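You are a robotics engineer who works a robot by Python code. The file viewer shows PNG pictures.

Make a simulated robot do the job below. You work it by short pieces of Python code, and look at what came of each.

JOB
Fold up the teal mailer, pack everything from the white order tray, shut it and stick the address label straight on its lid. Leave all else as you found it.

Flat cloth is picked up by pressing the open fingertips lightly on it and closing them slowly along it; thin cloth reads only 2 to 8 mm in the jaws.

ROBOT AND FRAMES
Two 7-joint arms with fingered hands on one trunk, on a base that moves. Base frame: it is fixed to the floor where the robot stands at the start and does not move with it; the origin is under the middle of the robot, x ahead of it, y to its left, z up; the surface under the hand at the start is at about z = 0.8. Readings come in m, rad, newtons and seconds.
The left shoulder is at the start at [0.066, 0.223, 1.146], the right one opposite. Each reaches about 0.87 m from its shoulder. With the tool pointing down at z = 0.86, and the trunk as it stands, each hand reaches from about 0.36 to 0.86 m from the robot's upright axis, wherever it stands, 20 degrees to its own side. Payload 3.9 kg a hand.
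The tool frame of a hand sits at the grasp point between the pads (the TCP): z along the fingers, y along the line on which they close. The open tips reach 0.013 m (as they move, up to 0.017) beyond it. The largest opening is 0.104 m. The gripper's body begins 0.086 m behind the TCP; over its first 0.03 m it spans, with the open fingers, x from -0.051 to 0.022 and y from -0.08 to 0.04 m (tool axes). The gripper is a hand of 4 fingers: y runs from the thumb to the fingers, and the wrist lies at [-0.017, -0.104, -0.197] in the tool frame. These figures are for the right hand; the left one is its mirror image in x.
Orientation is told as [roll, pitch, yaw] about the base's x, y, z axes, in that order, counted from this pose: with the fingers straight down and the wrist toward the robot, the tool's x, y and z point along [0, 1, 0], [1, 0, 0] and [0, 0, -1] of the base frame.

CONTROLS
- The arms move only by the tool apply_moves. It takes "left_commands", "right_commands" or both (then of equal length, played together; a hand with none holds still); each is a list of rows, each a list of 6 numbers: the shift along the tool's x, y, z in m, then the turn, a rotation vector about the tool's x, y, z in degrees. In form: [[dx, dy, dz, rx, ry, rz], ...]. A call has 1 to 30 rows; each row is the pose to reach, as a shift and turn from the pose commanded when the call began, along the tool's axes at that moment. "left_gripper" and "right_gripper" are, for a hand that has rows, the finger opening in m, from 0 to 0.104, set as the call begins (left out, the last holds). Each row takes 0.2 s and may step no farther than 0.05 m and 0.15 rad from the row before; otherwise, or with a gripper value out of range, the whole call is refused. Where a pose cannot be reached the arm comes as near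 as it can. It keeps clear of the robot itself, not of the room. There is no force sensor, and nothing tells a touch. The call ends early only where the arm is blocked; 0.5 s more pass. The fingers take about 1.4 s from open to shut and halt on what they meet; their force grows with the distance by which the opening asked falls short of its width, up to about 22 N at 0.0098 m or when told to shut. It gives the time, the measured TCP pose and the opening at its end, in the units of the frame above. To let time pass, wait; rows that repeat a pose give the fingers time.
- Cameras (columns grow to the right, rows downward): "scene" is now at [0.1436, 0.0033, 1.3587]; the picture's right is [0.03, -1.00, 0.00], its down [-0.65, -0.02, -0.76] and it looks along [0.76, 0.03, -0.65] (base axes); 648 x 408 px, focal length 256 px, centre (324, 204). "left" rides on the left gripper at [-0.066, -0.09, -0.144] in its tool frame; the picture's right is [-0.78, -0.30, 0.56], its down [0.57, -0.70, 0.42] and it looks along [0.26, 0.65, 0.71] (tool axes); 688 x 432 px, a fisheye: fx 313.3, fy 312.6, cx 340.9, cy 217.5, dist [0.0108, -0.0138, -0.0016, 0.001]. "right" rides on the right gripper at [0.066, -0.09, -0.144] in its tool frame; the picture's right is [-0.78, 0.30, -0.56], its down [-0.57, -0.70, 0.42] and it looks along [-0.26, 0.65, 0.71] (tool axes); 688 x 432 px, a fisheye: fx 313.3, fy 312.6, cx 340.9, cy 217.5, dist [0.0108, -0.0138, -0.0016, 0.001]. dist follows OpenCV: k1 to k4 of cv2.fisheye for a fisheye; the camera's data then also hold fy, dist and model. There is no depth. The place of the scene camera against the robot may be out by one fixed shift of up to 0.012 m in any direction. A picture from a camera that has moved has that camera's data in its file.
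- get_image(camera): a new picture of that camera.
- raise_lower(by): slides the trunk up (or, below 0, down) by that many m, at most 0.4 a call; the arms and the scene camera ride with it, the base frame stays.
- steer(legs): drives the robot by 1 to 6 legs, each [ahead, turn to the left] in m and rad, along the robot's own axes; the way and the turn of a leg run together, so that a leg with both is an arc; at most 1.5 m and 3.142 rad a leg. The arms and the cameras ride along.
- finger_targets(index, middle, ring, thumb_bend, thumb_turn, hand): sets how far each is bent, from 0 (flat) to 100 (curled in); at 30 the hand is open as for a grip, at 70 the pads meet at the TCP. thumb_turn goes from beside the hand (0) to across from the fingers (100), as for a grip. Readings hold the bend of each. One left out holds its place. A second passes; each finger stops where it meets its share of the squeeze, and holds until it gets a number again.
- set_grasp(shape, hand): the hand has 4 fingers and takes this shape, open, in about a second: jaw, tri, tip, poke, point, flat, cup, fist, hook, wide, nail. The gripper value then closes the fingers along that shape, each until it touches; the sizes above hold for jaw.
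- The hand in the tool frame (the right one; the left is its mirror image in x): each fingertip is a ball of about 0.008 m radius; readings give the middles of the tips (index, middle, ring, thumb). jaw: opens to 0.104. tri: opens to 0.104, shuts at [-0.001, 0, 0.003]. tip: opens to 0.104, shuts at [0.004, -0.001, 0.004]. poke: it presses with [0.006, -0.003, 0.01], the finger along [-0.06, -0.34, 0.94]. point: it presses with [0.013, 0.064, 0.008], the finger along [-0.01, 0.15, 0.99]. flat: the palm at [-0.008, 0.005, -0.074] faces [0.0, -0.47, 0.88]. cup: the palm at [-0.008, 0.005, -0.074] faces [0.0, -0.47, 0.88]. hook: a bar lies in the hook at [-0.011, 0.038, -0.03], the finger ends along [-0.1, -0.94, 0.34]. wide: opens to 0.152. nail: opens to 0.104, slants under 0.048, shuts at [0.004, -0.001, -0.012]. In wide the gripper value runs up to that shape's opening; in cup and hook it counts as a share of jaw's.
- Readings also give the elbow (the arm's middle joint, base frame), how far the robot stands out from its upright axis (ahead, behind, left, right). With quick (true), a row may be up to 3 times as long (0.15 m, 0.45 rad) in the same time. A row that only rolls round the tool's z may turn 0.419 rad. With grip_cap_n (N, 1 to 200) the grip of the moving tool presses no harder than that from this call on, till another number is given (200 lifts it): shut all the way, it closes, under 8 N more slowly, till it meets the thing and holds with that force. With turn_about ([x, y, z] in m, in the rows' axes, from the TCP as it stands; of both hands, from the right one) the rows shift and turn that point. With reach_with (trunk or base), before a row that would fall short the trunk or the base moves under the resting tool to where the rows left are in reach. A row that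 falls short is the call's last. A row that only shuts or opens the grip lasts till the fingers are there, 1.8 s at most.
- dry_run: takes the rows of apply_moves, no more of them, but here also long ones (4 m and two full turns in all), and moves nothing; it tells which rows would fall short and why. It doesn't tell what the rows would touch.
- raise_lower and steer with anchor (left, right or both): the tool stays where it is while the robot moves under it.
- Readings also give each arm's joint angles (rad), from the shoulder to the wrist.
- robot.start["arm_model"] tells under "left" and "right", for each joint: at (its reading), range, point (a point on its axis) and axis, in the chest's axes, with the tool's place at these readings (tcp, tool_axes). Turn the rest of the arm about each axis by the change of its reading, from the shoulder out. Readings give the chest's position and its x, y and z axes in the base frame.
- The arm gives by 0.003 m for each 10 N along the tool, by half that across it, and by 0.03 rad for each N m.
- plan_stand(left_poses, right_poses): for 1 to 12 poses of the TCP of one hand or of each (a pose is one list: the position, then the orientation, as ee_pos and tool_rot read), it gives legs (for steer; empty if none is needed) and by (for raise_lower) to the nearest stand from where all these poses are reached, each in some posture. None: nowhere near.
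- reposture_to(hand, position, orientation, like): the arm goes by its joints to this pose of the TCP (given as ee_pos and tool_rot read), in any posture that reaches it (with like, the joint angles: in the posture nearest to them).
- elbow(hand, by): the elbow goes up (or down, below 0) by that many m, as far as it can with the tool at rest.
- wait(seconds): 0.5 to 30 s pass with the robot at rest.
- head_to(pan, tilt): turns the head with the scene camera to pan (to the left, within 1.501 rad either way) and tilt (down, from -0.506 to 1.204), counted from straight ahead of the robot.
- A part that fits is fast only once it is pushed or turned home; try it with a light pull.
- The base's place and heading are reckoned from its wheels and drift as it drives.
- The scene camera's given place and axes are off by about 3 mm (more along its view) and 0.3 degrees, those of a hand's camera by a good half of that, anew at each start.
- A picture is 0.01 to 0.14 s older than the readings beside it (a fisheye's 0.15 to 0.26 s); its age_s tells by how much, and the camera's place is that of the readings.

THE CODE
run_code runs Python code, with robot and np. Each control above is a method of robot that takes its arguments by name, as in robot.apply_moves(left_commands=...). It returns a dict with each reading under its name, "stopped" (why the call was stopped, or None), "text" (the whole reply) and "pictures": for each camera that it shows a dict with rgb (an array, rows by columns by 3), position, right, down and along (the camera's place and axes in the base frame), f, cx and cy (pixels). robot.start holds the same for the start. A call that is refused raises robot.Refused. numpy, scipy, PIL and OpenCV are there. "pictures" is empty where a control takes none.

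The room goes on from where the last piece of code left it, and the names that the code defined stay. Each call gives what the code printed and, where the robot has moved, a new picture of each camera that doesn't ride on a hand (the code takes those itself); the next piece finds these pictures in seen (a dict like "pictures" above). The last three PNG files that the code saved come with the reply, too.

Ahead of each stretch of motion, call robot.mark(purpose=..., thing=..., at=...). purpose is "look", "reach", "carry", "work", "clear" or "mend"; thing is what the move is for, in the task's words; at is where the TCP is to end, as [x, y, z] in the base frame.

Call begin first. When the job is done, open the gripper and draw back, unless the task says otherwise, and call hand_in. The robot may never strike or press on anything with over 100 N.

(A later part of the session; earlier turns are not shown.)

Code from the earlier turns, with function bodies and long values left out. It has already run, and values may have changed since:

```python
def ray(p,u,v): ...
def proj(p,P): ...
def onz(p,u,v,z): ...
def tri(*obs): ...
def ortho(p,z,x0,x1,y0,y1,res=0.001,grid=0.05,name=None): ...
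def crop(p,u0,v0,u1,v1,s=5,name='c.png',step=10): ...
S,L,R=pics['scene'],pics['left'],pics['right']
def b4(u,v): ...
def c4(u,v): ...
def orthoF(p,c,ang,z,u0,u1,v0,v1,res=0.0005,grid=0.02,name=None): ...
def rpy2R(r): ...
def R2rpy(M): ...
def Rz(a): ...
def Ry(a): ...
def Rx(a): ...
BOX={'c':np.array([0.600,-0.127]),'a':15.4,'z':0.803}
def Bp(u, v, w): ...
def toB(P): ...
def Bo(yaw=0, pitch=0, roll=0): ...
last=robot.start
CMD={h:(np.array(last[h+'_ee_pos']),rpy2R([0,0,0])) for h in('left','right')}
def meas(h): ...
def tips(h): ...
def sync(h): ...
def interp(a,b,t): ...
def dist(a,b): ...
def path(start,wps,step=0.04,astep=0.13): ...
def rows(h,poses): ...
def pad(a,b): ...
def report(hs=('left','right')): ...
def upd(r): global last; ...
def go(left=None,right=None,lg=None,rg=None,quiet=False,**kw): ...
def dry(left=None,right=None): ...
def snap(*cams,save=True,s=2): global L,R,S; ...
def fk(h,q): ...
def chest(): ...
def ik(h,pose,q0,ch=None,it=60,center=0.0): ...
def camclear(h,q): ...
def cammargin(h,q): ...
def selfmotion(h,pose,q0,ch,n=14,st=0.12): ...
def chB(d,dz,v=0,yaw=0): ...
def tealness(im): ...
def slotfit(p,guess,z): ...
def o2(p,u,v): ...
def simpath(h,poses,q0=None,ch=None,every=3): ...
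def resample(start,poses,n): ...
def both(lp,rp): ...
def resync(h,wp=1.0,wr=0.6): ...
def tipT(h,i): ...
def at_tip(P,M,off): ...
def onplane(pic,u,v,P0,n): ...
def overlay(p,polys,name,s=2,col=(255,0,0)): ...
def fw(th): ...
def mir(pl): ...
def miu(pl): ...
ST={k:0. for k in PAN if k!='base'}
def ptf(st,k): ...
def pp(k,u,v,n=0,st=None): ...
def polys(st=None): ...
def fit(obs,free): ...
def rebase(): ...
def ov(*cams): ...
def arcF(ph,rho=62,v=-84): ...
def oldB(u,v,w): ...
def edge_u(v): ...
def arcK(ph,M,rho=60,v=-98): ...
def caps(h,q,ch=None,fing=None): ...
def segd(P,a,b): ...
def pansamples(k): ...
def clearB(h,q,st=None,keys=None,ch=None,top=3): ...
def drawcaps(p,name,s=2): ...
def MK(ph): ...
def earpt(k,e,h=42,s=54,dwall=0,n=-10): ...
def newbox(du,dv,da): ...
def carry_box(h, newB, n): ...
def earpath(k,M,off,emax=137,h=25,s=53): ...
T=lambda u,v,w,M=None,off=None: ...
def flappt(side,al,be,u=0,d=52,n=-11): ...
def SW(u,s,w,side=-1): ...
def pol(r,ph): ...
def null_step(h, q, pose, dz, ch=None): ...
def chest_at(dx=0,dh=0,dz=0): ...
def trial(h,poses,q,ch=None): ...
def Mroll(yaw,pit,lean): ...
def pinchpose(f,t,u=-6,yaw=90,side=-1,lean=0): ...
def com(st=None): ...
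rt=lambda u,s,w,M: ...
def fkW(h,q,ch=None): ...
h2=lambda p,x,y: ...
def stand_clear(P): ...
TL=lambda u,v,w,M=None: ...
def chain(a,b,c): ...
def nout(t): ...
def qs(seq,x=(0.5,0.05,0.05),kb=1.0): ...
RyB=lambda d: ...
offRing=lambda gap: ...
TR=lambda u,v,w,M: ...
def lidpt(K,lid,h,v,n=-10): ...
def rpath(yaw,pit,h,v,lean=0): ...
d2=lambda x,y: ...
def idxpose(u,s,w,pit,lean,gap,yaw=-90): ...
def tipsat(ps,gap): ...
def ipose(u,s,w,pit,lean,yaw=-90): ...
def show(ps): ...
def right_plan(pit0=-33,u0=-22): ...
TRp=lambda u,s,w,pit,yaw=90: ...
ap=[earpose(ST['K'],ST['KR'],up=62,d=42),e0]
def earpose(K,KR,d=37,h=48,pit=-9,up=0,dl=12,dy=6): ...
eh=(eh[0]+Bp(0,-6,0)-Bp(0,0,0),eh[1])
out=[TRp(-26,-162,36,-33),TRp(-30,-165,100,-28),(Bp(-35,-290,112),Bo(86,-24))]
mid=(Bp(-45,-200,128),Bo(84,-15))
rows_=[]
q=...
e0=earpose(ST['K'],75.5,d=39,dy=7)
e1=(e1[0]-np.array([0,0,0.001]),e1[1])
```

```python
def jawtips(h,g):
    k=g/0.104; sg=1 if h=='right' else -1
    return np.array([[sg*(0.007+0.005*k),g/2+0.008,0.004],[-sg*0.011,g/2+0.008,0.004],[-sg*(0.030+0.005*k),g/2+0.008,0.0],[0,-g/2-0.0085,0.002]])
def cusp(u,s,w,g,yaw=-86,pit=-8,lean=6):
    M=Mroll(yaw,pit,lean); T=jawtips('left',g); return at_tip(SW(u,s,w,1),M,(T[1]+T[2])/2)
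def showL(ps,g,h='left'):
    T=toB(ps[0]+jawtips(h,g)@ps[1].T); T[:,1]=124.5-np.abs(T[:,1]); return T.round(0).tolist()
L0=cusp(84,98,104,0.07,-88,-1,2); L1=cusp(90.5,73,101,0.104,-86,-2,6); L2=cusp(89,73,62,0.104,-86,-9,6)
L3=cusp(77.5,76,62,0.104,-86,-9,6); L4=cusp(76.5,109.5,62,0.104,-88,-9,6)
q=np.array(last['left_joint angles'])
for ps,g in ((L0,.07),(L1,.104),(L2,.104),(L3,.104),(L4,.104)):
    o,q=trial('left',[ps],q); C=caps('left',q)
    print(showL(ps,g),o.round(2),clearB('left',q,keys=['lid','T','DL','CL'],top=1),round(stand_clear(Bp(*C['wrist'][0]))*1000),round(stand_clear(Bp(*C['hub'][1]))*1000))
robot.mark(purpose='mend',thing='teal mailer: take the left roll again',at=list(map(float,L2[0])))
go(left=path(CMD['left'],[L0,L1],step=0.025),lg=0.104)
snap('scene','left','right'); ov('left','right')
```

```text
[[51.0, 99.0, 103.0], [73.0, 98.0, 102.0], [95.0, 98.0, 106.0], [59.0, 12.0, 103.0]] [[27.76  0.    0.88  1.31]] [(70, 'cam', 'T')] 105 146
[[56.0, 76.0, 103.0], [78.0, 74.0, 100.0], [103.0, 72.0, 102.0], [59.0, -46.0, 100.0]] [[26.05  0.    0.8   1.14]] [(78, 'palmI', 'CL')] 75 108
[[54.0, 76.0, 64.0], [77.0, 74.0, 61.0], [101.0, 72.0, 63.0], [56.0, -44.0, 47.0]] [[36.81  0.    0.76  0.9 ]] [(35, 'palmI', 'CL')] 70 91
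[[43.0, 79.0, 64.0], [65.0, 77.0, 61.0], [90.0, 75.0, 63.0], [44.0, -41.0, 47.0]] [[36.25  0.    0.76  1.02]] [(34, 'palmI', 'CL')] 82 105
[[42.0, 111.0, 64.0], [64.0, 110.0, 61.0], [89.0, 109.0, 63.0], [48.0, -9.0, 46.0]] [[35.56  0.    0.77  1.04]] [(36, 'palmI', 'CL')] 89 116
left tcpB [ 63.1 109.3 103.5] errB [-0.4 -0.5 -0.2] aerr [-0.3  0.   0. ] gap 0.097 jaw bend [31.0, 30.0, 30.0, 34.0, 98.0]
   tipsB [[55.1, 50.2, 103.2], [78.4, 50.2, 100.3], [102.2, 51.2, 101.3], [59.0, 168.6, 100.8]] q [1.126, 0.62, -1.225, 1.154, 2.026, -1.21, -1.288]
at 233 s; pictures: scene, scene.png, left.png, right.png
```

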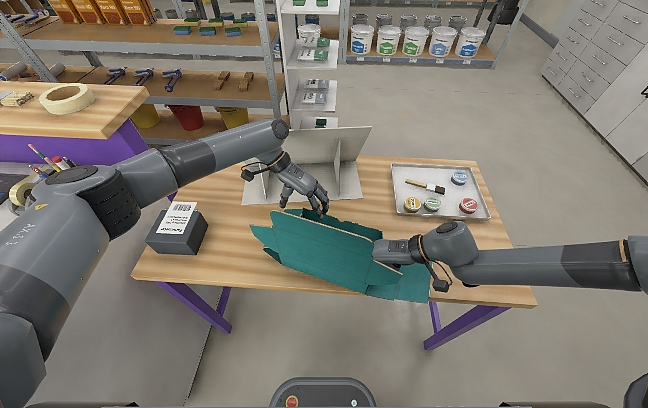

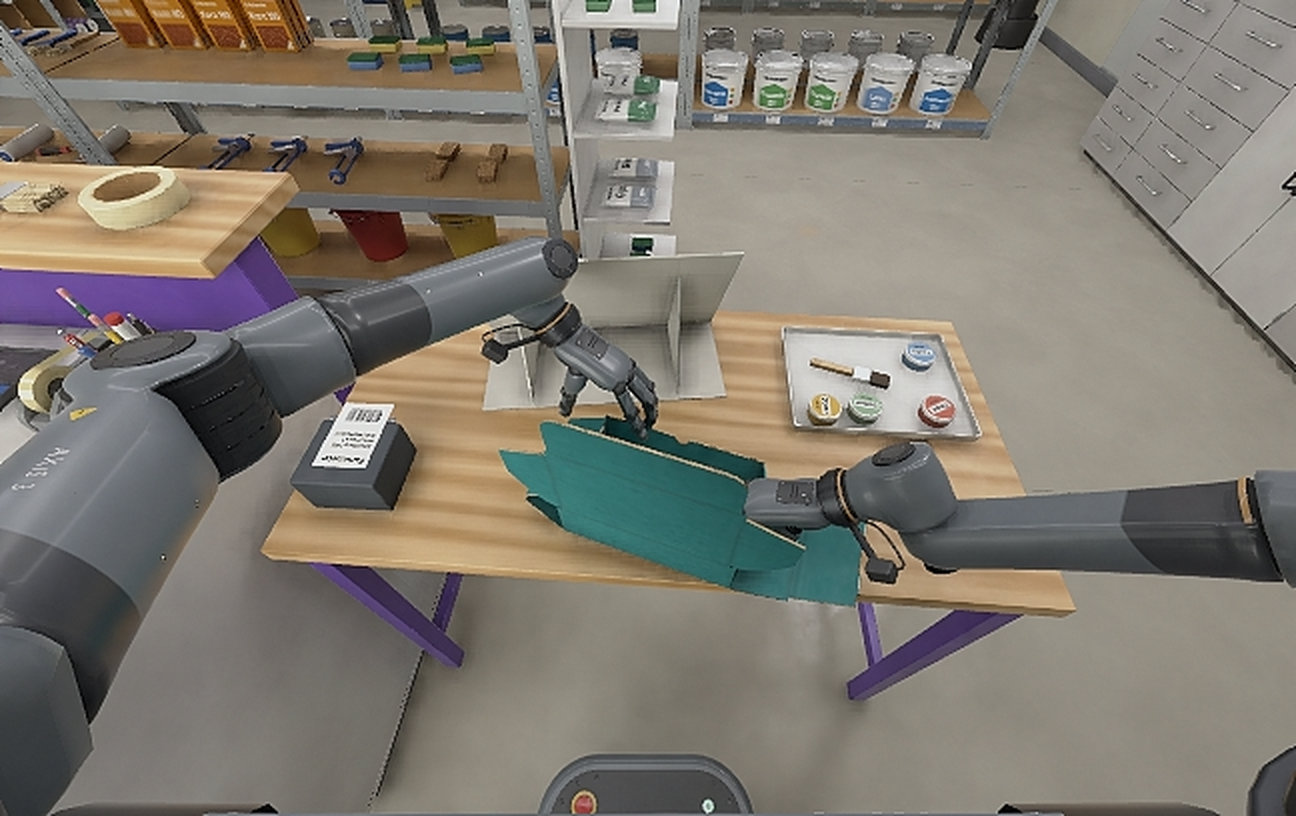

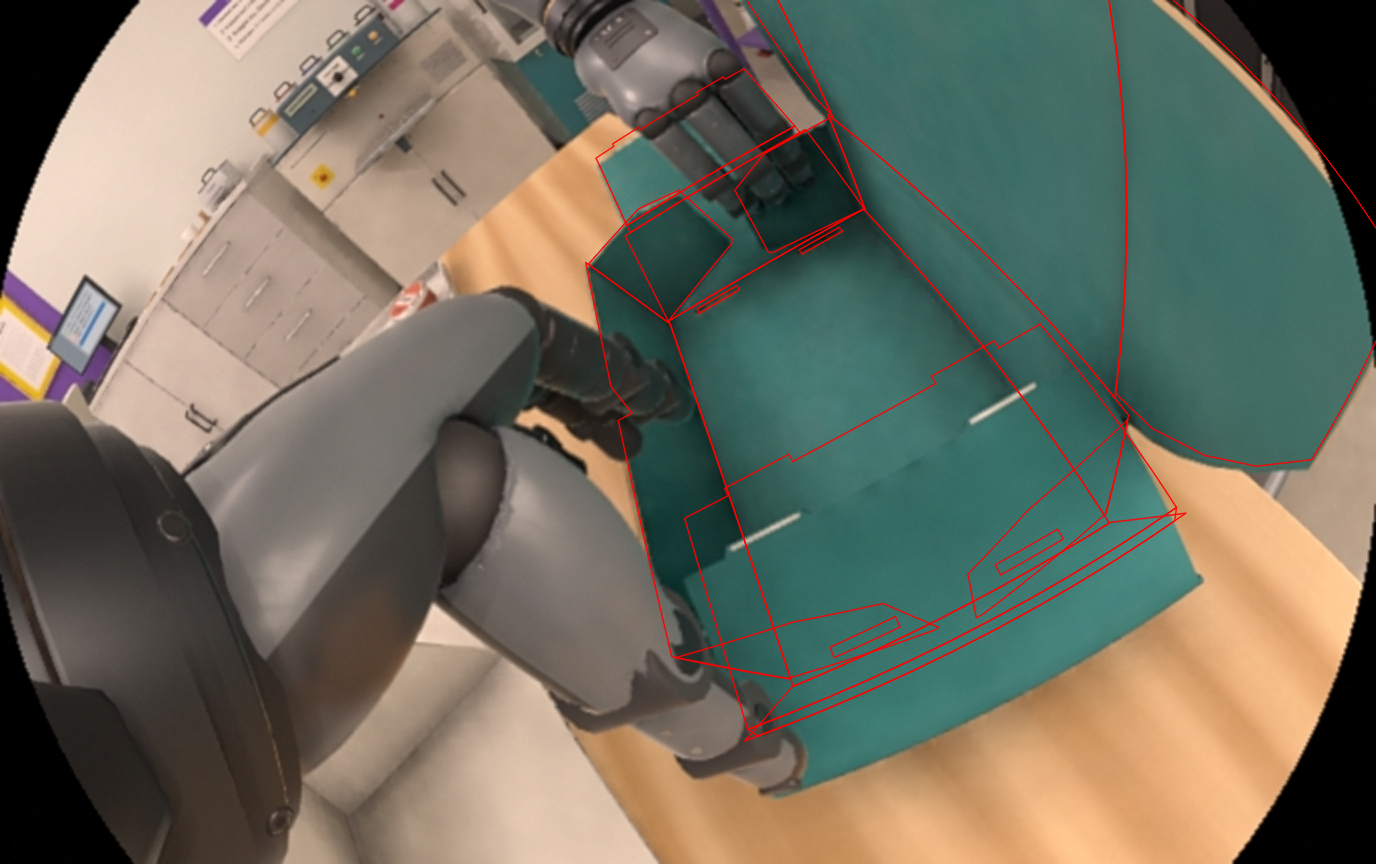

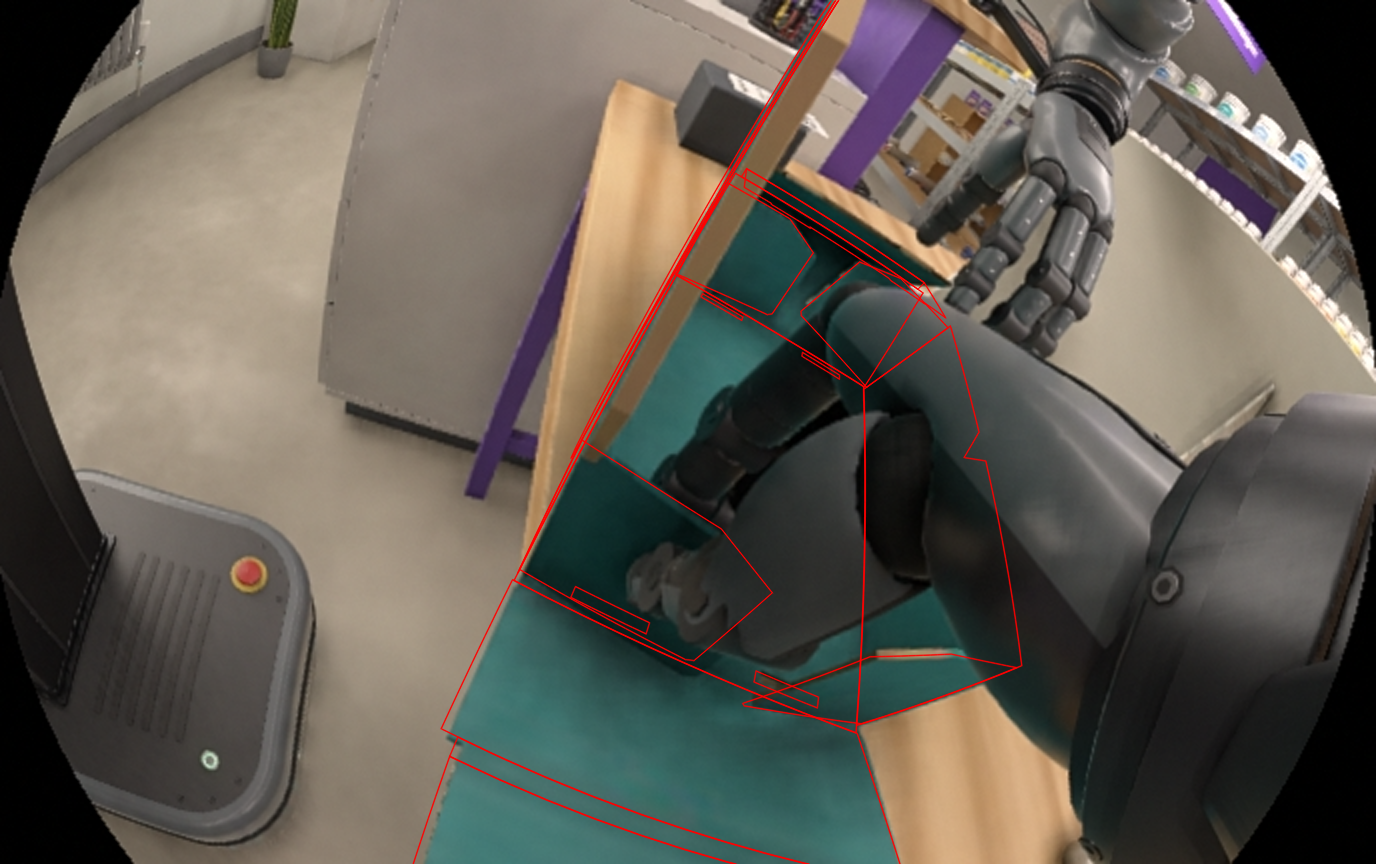

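```python
obs=[(L,(1035,385),'CL',(-50,283)),(L,(970,423),'CL',(-26,283)),(L,(800,515),'CL',(26,283)),(L,(730,548),'CL',(50,283)),(L,(686,577),'CL',(66.5,280)),(L,(1203,580),'AL',(-73.4,201)),(L,(772,797),'AL',(73.4,201)),
(R,(785,172),'CL',(-66.5,280))]
ST['CL']=ST['BL']=50
fit(obs[:7],['AL','BL','CL'])
for k,uv in (('AL',(0,201)),('BL',(0,208)),('CL',(0,283))):
    P=pp(k,*uv); print(k,round(124.5-P[1],1),round(P[2],1))
ov('left','right')
```

```text
{'AL': 49.3, 'BL': 31.4, 'CL': 72.4} res [3.1 0.7 3.7 1.6 1.4 1.8 2.2]
AL -49.9 58.0
BL -51.0 64.9
CL 15.9 98.8
at 233 s; pictures: left.png, right.png
```

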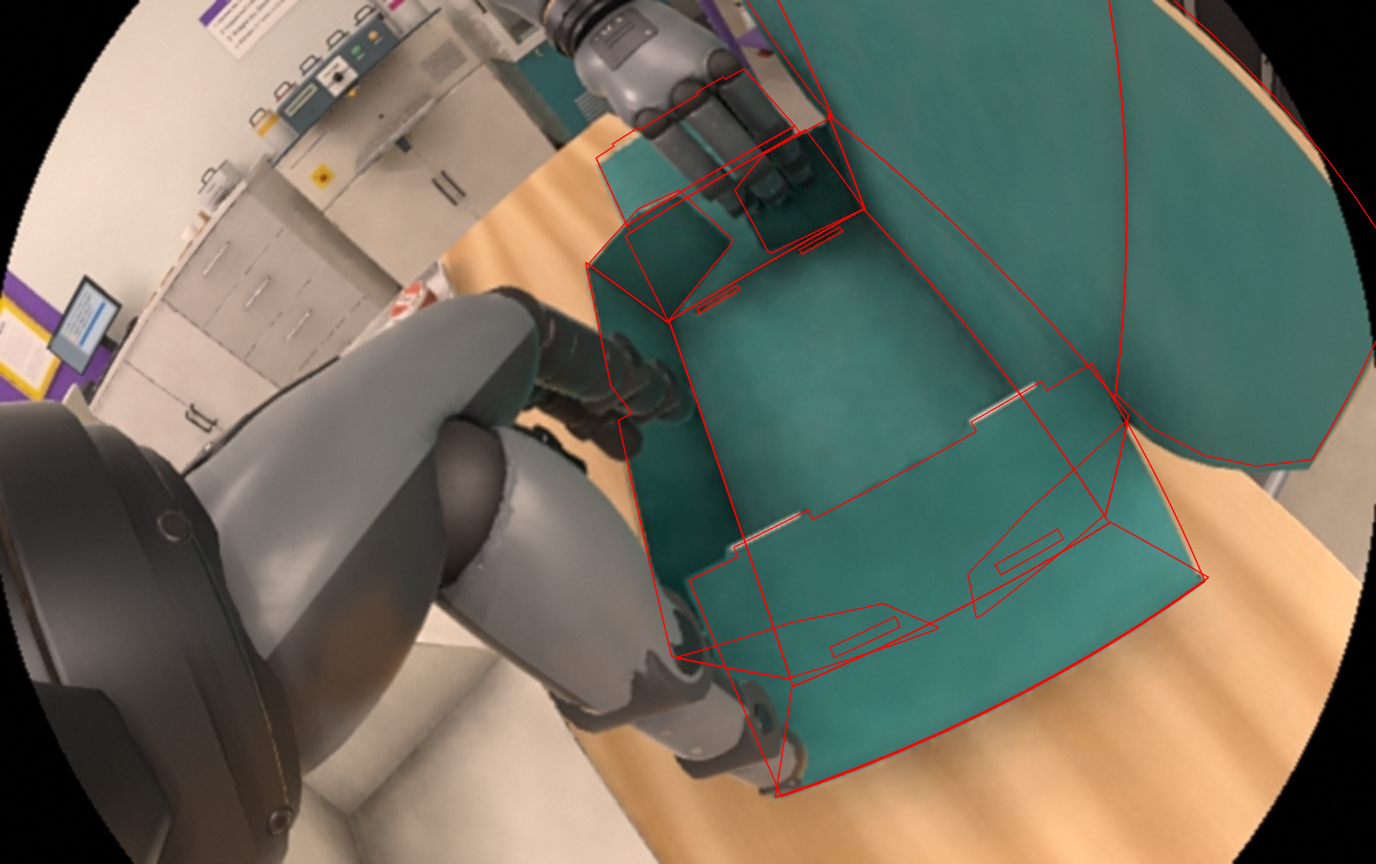

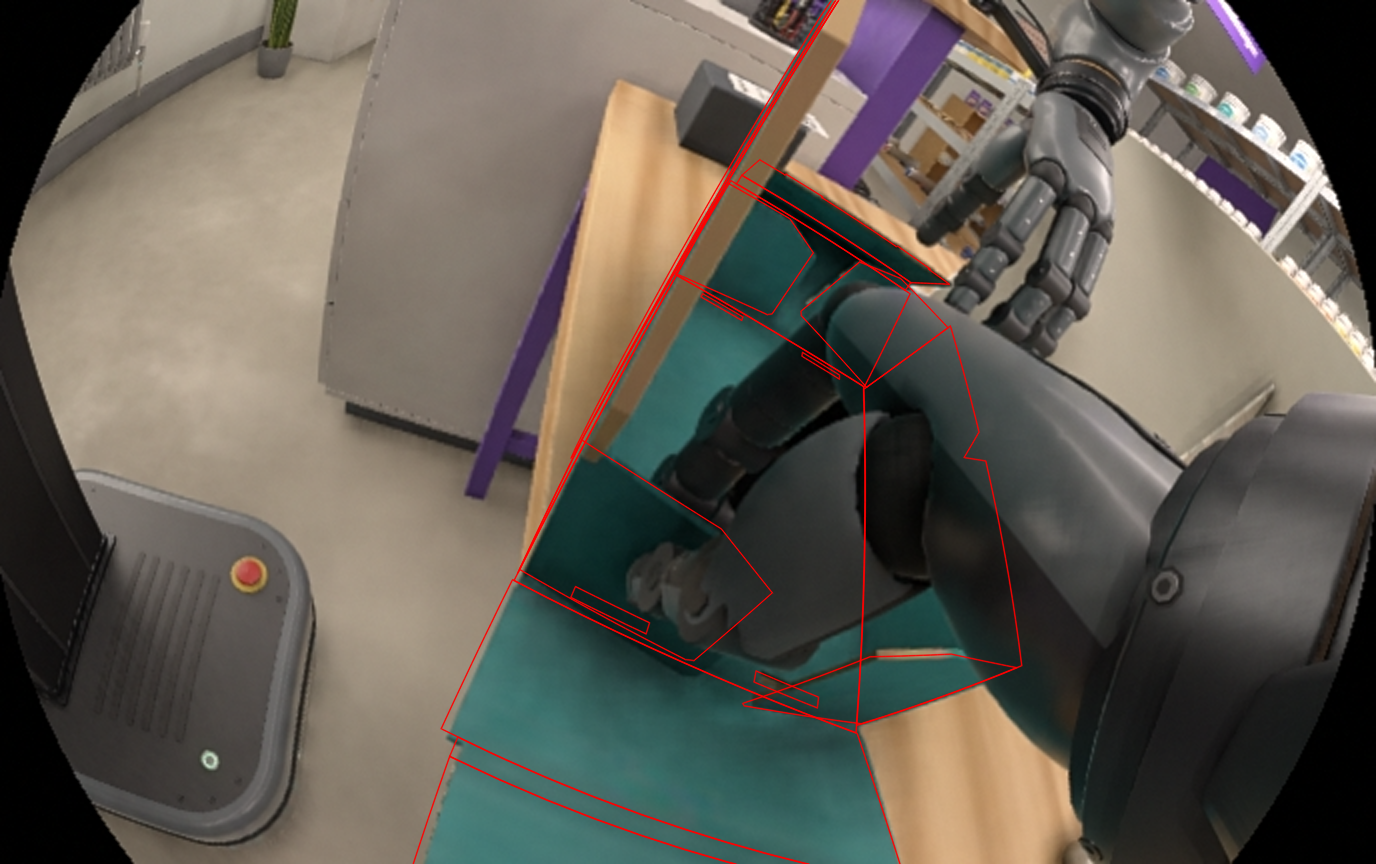

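```python
P1=cusp(90.5,52,97,0.104,-86,-4,6); P1b=cusp(90.5,51,74,0.104,-86,-9,6); P2=cusp(88,51.5,56,0.104,-86,-9,6); P3=cusp(77.5,54,56,0.104,-86,-9,6)
P4=[cusp(77.5,66,63,0.104,-86,-9,6),cusp(77,84,68,0.104,-87,-8,6),cusp(76.5,98,69,0.104,-88,-7,6),cusp(76.5,108,69,0.104,-88,-7,6)]
q=np.array(last['left_joint angles'])
for ps in [P1,P1b,P2,P3]+P4:
    o,q=trial('left',[ps],q); C=caps('left',q)
    print(showL(ps,.104),o.round(2),clearB('left',q,keys=['lid','T','DL','CL'],top=1),round(stand_clear(Bp(*C['wrist'][0]))*1000))
robot.mark(purpose='work',thing='teal mailer: stand the front wall and the left side wall up',at=list(map(float,P4[-1][0])))
go(left=path(CMD['left'],[P1,P1b,P2,P3]+P4,step=0.02))
report(['right'])
snap('scene','left','right'); ST.update(AL=89,F=89,FL=89,KL=89); ov('left','right')
```

```text
[[56.0, 55.0, 99.0], [78.0, 53.0, 96.0], [103.0, 51.0, 98.0], [58.0, -66.0, 92.0]] [[28.25  0.    0.76  1.07]] [(62, 'palmI', 'CL')] 64
[[56.0, 54.0, 76.0], [78.0, 52.0, 73.0], [103.0, 50.0, 75.0], [57.0, -66.0, 59.0]] [[35.45  0.    0.72  0.9 ]] [(36, 'palmI', 'CL')] 60
[[53.0, 54.0, 58.0], [76.0, 53.0, 55.0], [100.0, 50.0, 57.0], [55.0, -66.0, 41.0]] [[38.25  0.    0.72  0.83]] [(18, 'palmI', 'CL')] 62
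[[43.0, 57.0, 58.0], [65.0, 55.0, 55.0], [90.0, 53.0, 57.0], [44.0, -63.0, 41.0]] [[37.44  0.    0.76  0.94]] [(17, 'palmI', 'CL')] 72
[[43.0, 69.0, 65.0], [65.0, 67.0, 62.0], [90.0, 65.0, 64.0], [44.0, -51.0, 48.0]] [[35.8   0.    0.77  1.01]] [(23, 'palmI', 'CL')] 77
[[42.0, 86.0, 70.0], [65.0, 85.0, 67.0], [89.0, 83.0, 69.0], [46.0, -34.0, 54.0]] [[33.92  0.    0.79  1.06]] [(34, 'palmI', 'CL')] 83
[[42.0, 99.0, 71.0], [64.0, 99.0, 68.0], [89.0, 97.0, 70.0], [48.0, -21.0, 57.0]] [[32.79  0.    0.8   1.08]] [(42, 'palmI', 'CL')] 86
[[42.0, 109.0, 71.0], [64.0, 109.0, 68.0], [89.0, 107.0, 70.0], [48.0, -11.0, 57.0]] [[32.4   0.    0.81  1.1 ]] [(45, 'palmI', 'CL')] 91
left tcpB [50.3 75.6 66.1] errB [-0.7  0.1 -0.2] aerr [-0.   0.   0.1] gap 0.104 jaw bend [31.0, 30.0, 31.0, 27.0, 98.0]
   tipsB [[40.9, 16.9, 70.8], [64.2, 16.1, 68.0], [88.1, 18.3, 69.2], [46.6, 135.8, 57.5]] q [1.056, 0.552, -1.211, 1.108, 2.051, -1.175, -1.37]
right tcpB [ -36.5 -125.6   50.3] errB [-1.1 -0.1 -0.6] aerr [ 0.   0.  -0.1] gap 0.0002 jaw bend [70.0, 71.0, 72.0, 69.0, 100.0]
   tipsB [[-43.6, -118.8, 48.4], [-25.7, -121.2, 45.8], [-7.8, -124.2, 44.9], [-37.2, -134.0, 47.0]] q [0.944, 1.285, -1.845, 1.878, -0.206, 0.279, 1.271]
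at 235 s; pictures: scene, scene.png, left.png, right.png
```

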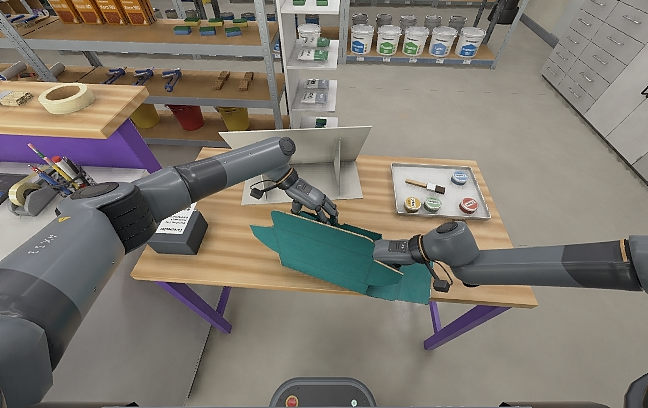

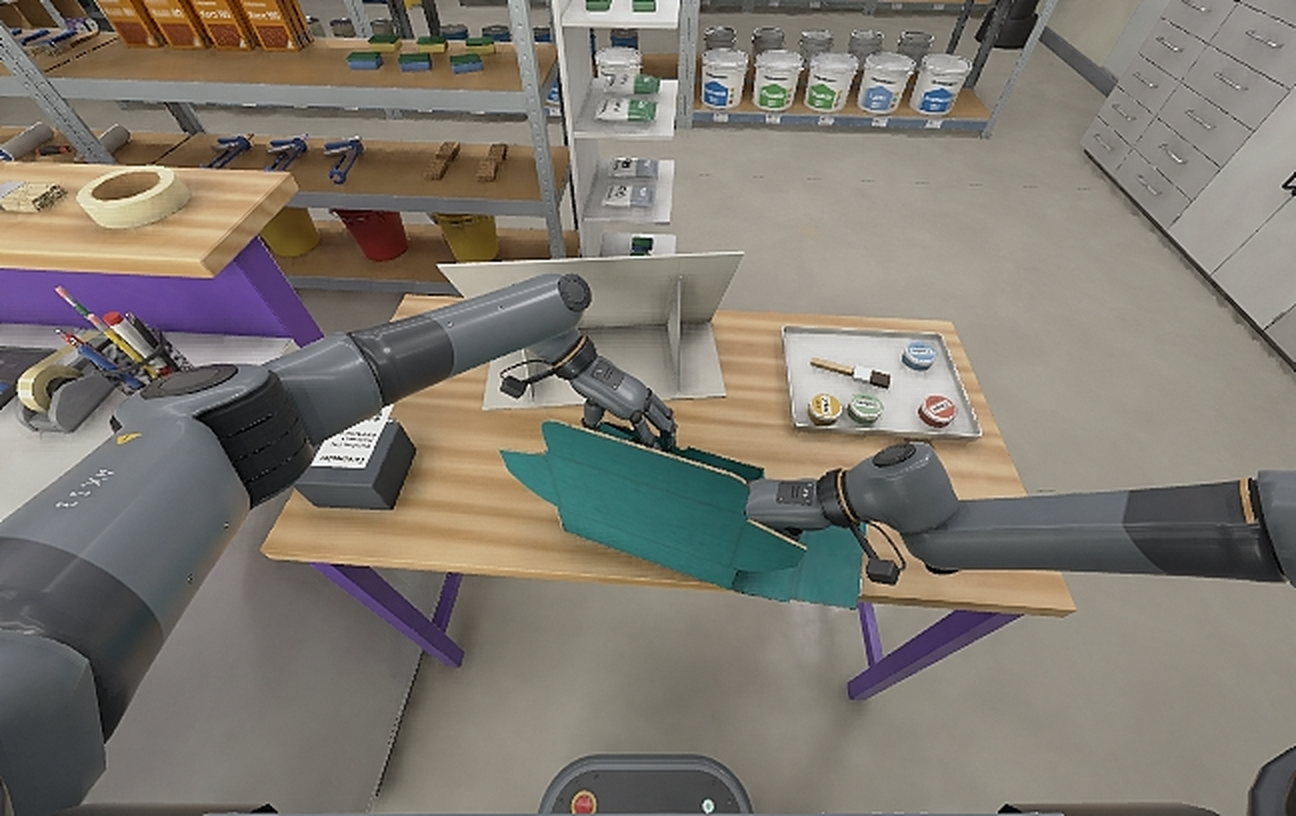

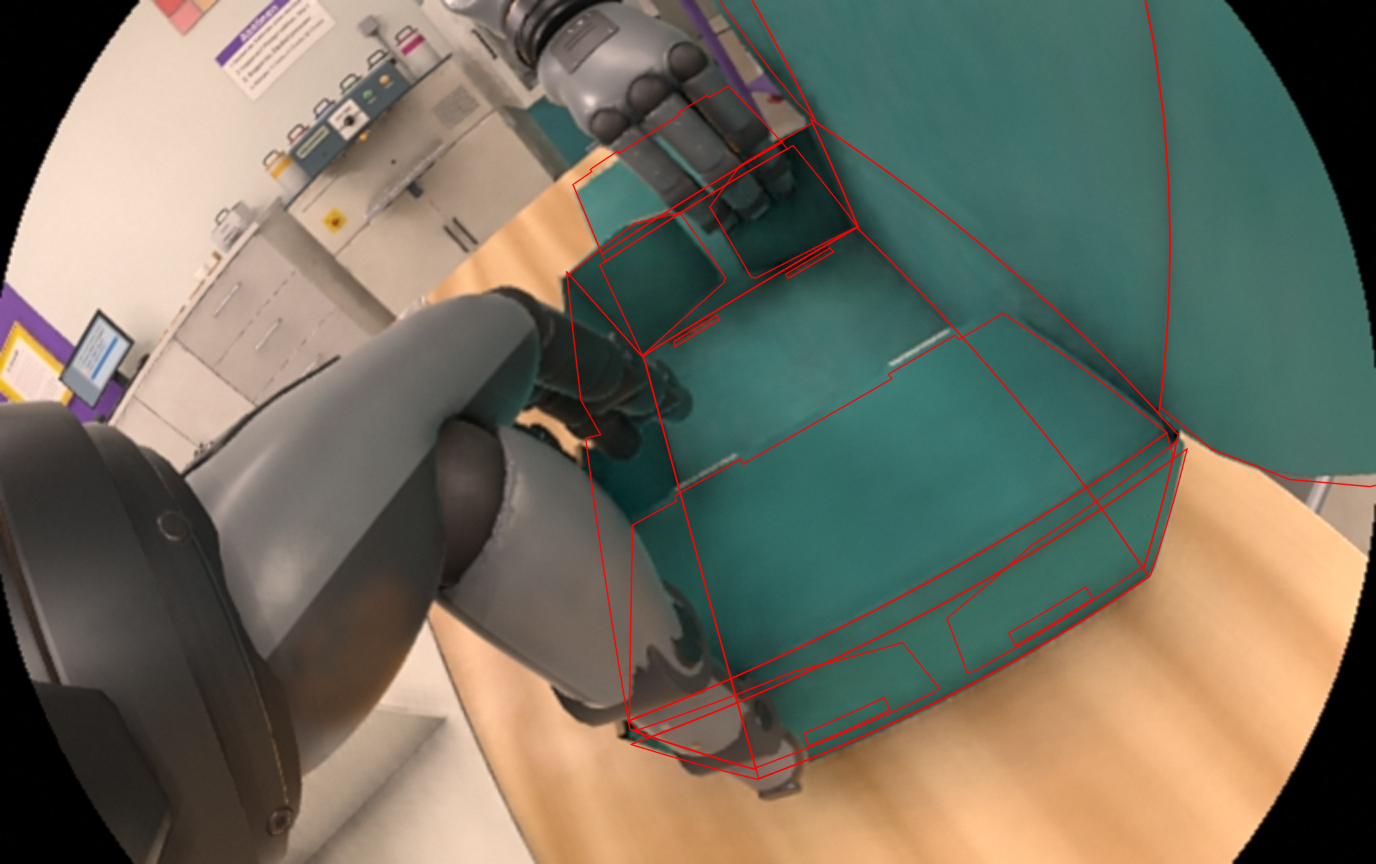

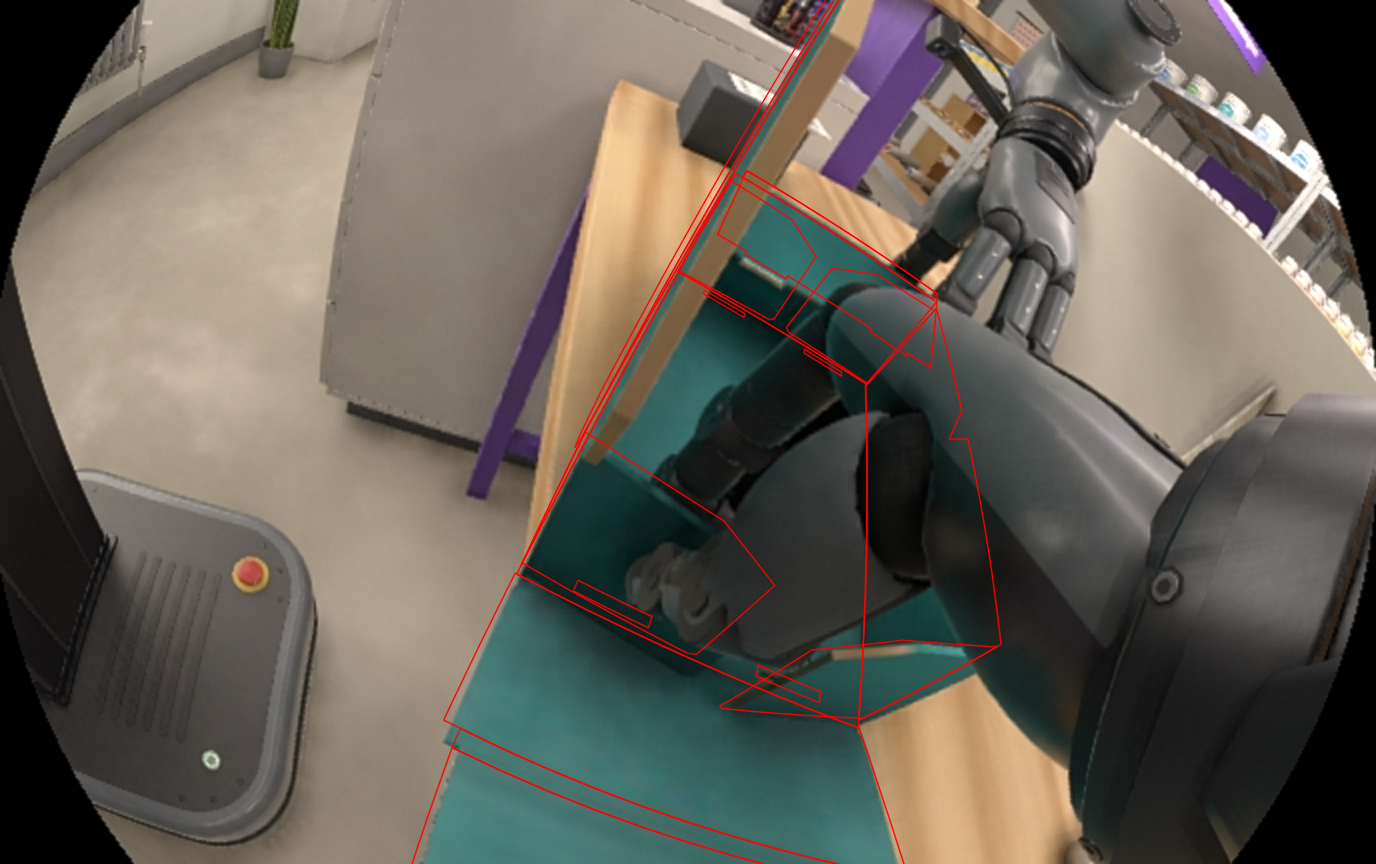

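```python
def foldpose(f,t,u=76.5,yaw=-88,lean=8):
    f=np.array(f,float); t=np.array(t,float); d=f-t; g=max(0,(np.linalg.norm(d)-16.5)/1000)
    pit=-np.degrees(np.arctan2(d[1]+1.5+11*np.sin(np.radians(lean)),d[0]))
    M=Mroll(yaw,pit,lean); T=jawtips('left',g); P=SW(0,*f,1)-M@T[1]
    cu=toB(P+M@(T[1]+T[2])/2)[0]; P=P+Bp(u-cu,0,0)-Bp(0,0,0)
    return (P,M),g
steps=[foldpose((82,71.5),(-12.5,58),lean=9),foldpose((62,68),(-12.5,55),lean=8),foldpose((46,52),(-12,46),lean=4,u=76),foldpose((30,45),(-10.5,42),lean=2,u=75.5)]
for ps,g in steps: print(round(g,4),showL(ps,g))
robot.mark(purpose='work',thing='teal mailer: fold the left inner wall down',at=list(map(float,steps[-1][0][0])))
for ps,g in steps:
    r=go(left=path(CMD['left'],[ps],step=0.03),lg=round(float(g),4))
    e=np.linalg.norm(meas('left')[0]-CMD['left'][0])
    if r.get('stopped') or e>0.005: print('check',e); break
snap('scene','left','right'); ST.update(BL=65,CL=88); ov('left','right')
```

```text
0.079 [[43.0, 83.0, 75.0], [65.0, 82.0, 71.0], [88.0, 81.0, 72.0], [49.0, -12.0, 59.0]]
0.0591 [[45.0, 63.0, 71.0], [65.0, 62.0, 68.0], [88.0, 60.0, 69.0], [50.0, -12.0, 56.0]]
0.0418 [[45.0, 47.0, 53.0], [65.0, 46.0, 52.0], [87.0, 45.0, 54.0], [52.0, -12.0, 47.0]]
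0.0241 [[46.0, 31.0, 46.0], [65.0, 30.0, 45.0], [86.0, 29.0, 48.0], [53.0, -10.0, 43.0]]
left tcpB [51.3 87.6 69.4] errB [-0.5 -1.9  0.2] aerr [ 0.  -0.1  0.2] gap 0.0931 jaw bend [34.0, 33.0, 36.0, 36.0, 99.0]
   tipsB [[41.8, 33.9, 75.3], [65.6, 32.4, 73.1], [87.2, 38.3, 73.2], [47.5, 135.7, 57.5]] q [1.054, 0.511, -1.164, 0.974, 2.1, -1.274, -1.429]
left tcpB [52.6 99.9 66.6] errB [-0.1  0.3  0.8] aerr [-0.1  0.2 -0. ] gap 0.075 jaw bend [41.0, 39.0, 40.0, 45.0, 100.0]
   tipsB [[44.3, 59.2, 69.3], [65.7, 52.8, 71.1], [88.5, 54.6, 73.0], [49.5, 132.8, 55.2]] q [1.04, 0.497, -1.129, 0.906, 2.119, -1.309, -1.501]
left tcpB [ 53.2 108.6  55. ] errB [-0.2  1.3  2.3] aerr [ 0.2 -0.   0.3] gap 0.039 jaw bend [58.0, 54.0, 51.0, 59.0, 100.0]
   tipsB [[45.4, 84.1, 55.7], [65.3, 78.8, 55.6], [86.7, 77.4, 55.9], [50.7, 127.1, 51.5]] q [1.037, 0.555, -1.194, 1.011, 2.082, -1.199, -1.497]
left tcpB [ 53.7 116.6  47.6] errB [-0.1  2.1  0.6] aerr [ 0.  -0.2  0.2] gap 0.0273 jaw bend [65.0, 61.0, 56.0, 63.0, 100.0]
   tipsB [[46.6, 99.6, 48.4], [64.9, 95.3, 47.9], [85.9, 92.6, 48.3], [52.2, 124.4, 47.8]] q [1.021, 0.576, -1.196, 1.038, 2.061, -1.166, -1.52]
at 239 s; pictures: scene, scene.png, left.png, right.png
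```

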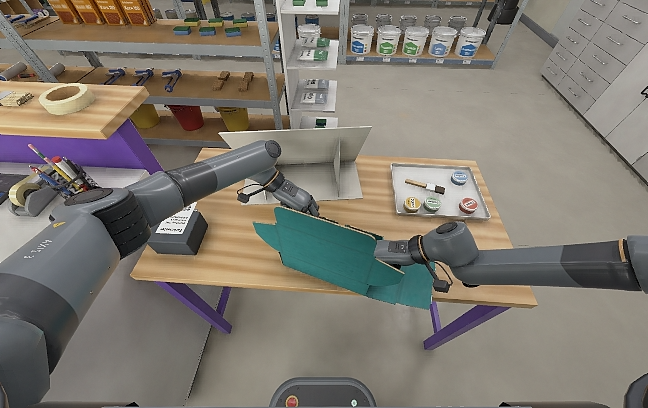

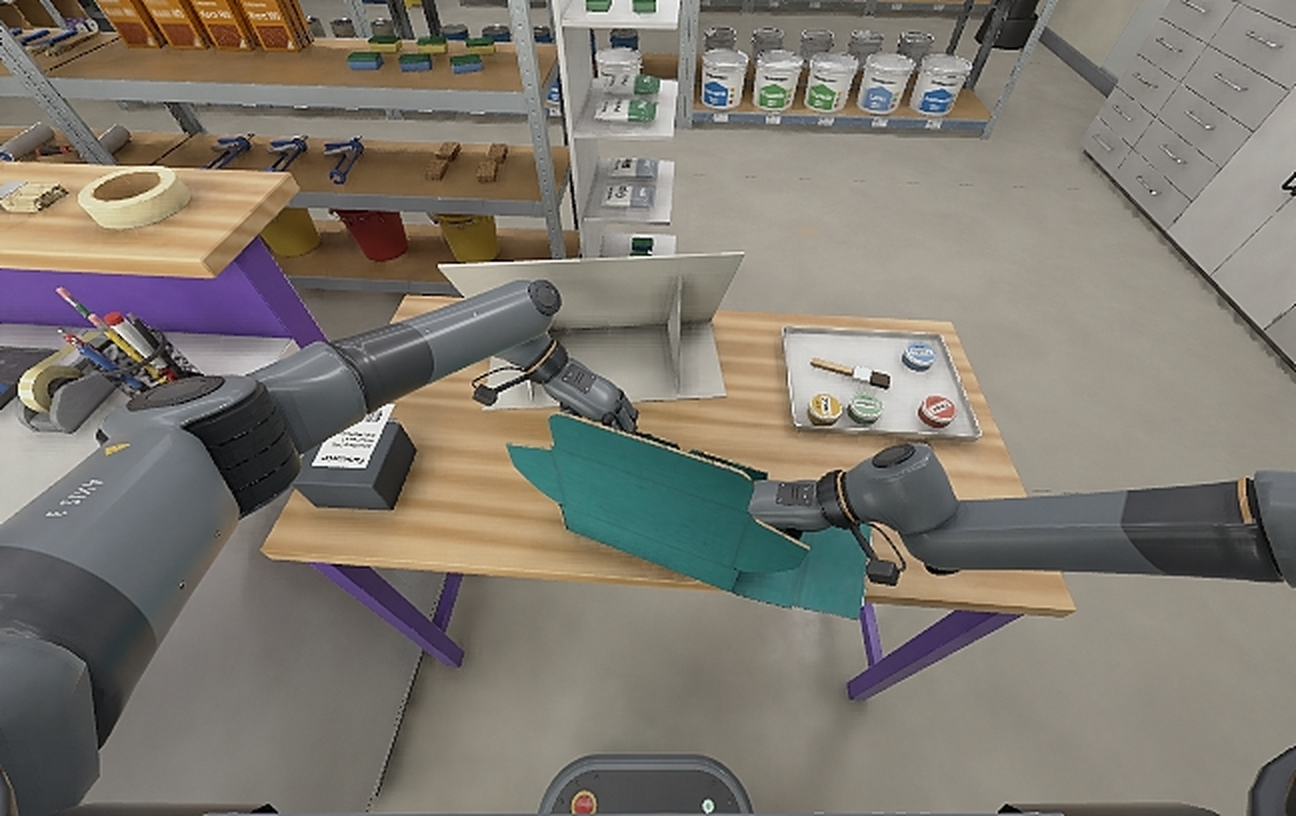

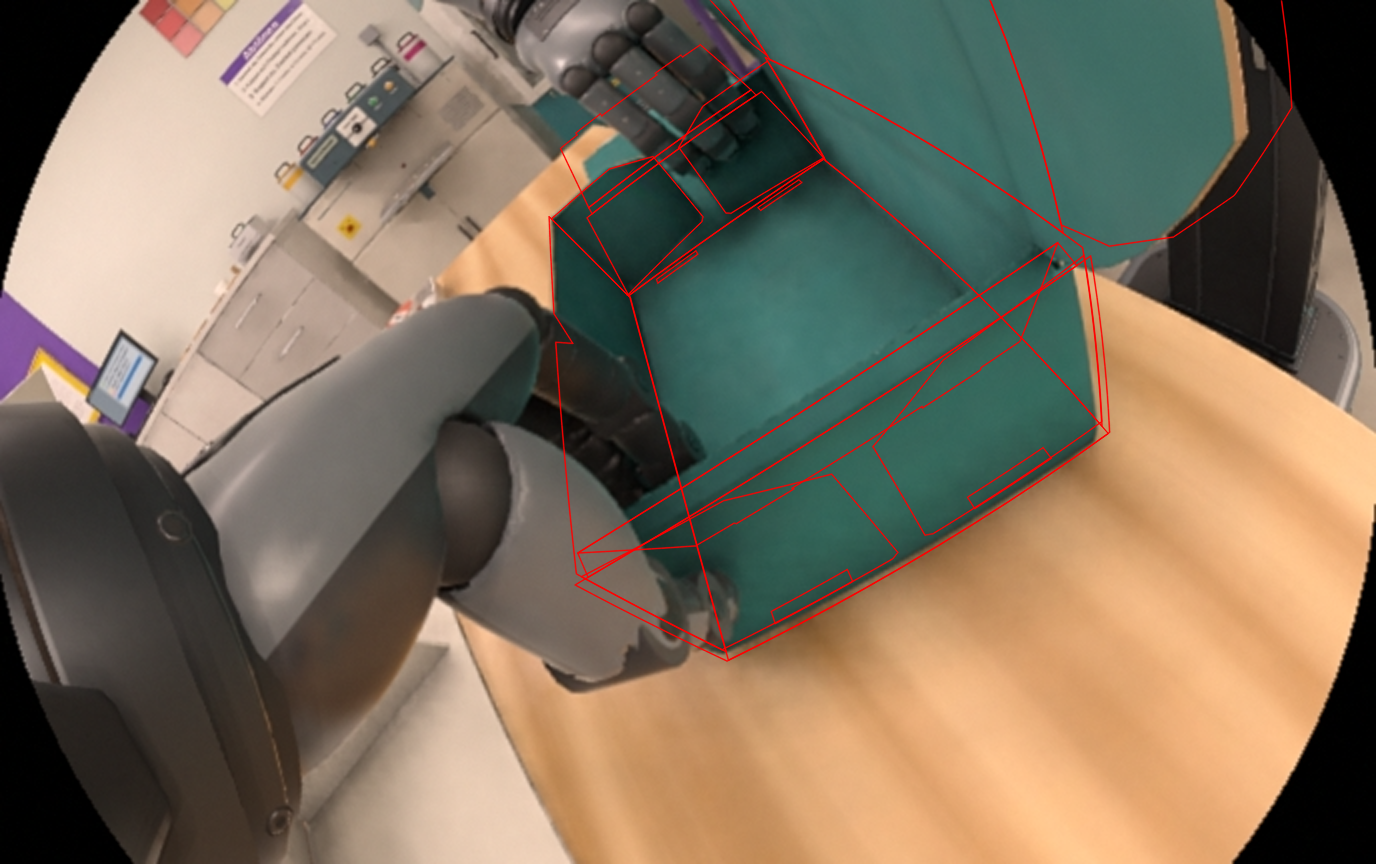

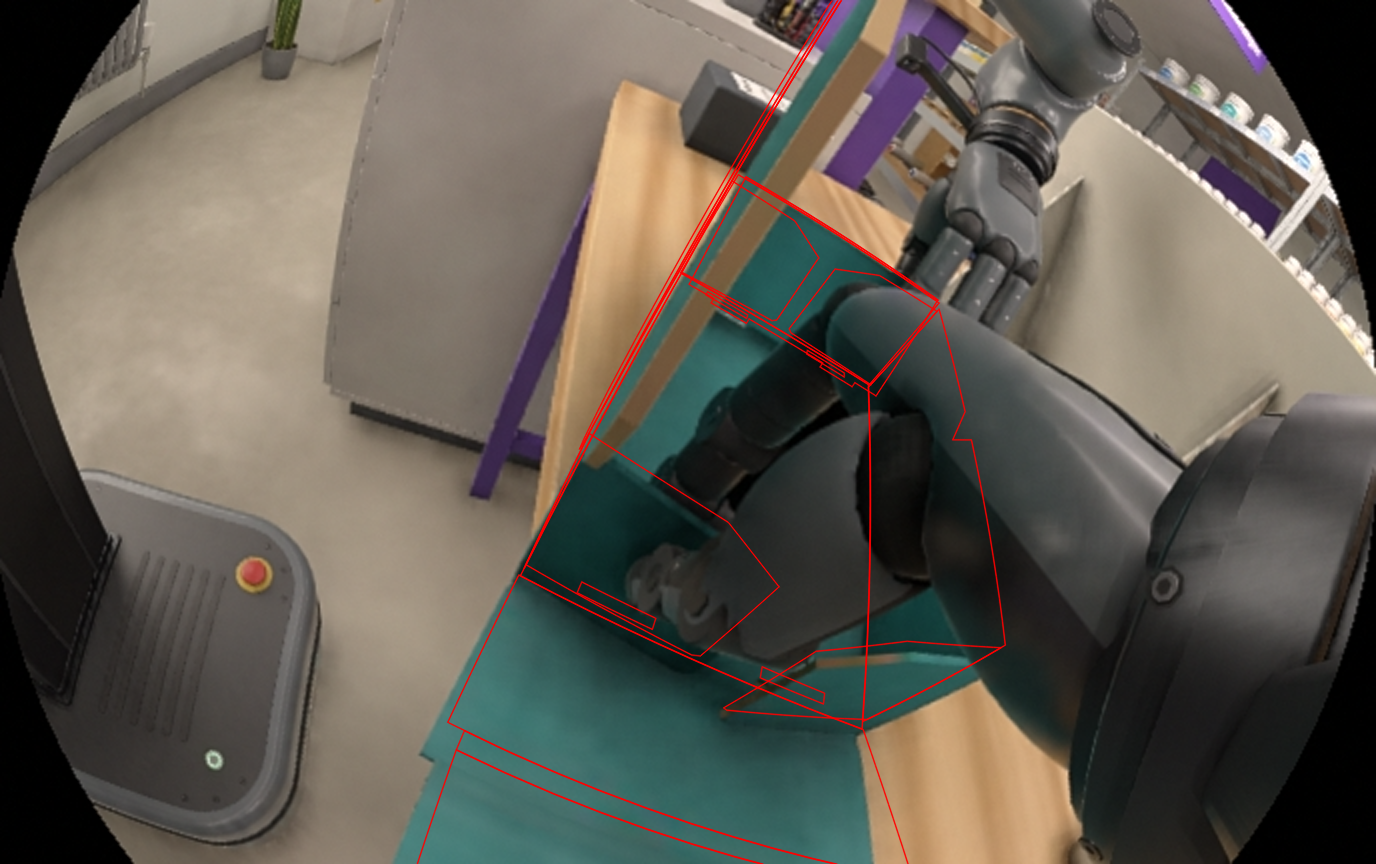

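```python
obs=[(L,(630,296),'base',(73.4,-121)),(L,(824,160),'base',(-73.4,-121)),(L,(552,217),'F',(148,-121)),(L,(766,62),'K',(-148,-121)),(L,(1099,435),'base',(-73.4,127)),(L,(1073,272),'AL',(-73.4,201)),
(R,(860,737),'base',(73.4,-124.5)),(R,(421,752),'AR',(-73.4,-201)),(R,(995,652),'F',(148,-121)),(R,(521,577),'base',(-73.4,-124.5))]
fit(obs,['du','dv','da','F','K','AL','AR'])
ov('left','right')
crop(R,320,80,470,200,7,'c1.png')
```

```text
{'du': 2.3, 'dv': -2.5, 'da': -1.3, 'F': 91.4, 'K': 89.3, 'AL': 87.7, 'AR': 13.5} res [1.2 0.8 3.8 2.  5.2 0.8 0.2 1.7 2.1 1.8]
at 239 s; pictures: left.png, right.png, c1.png
```

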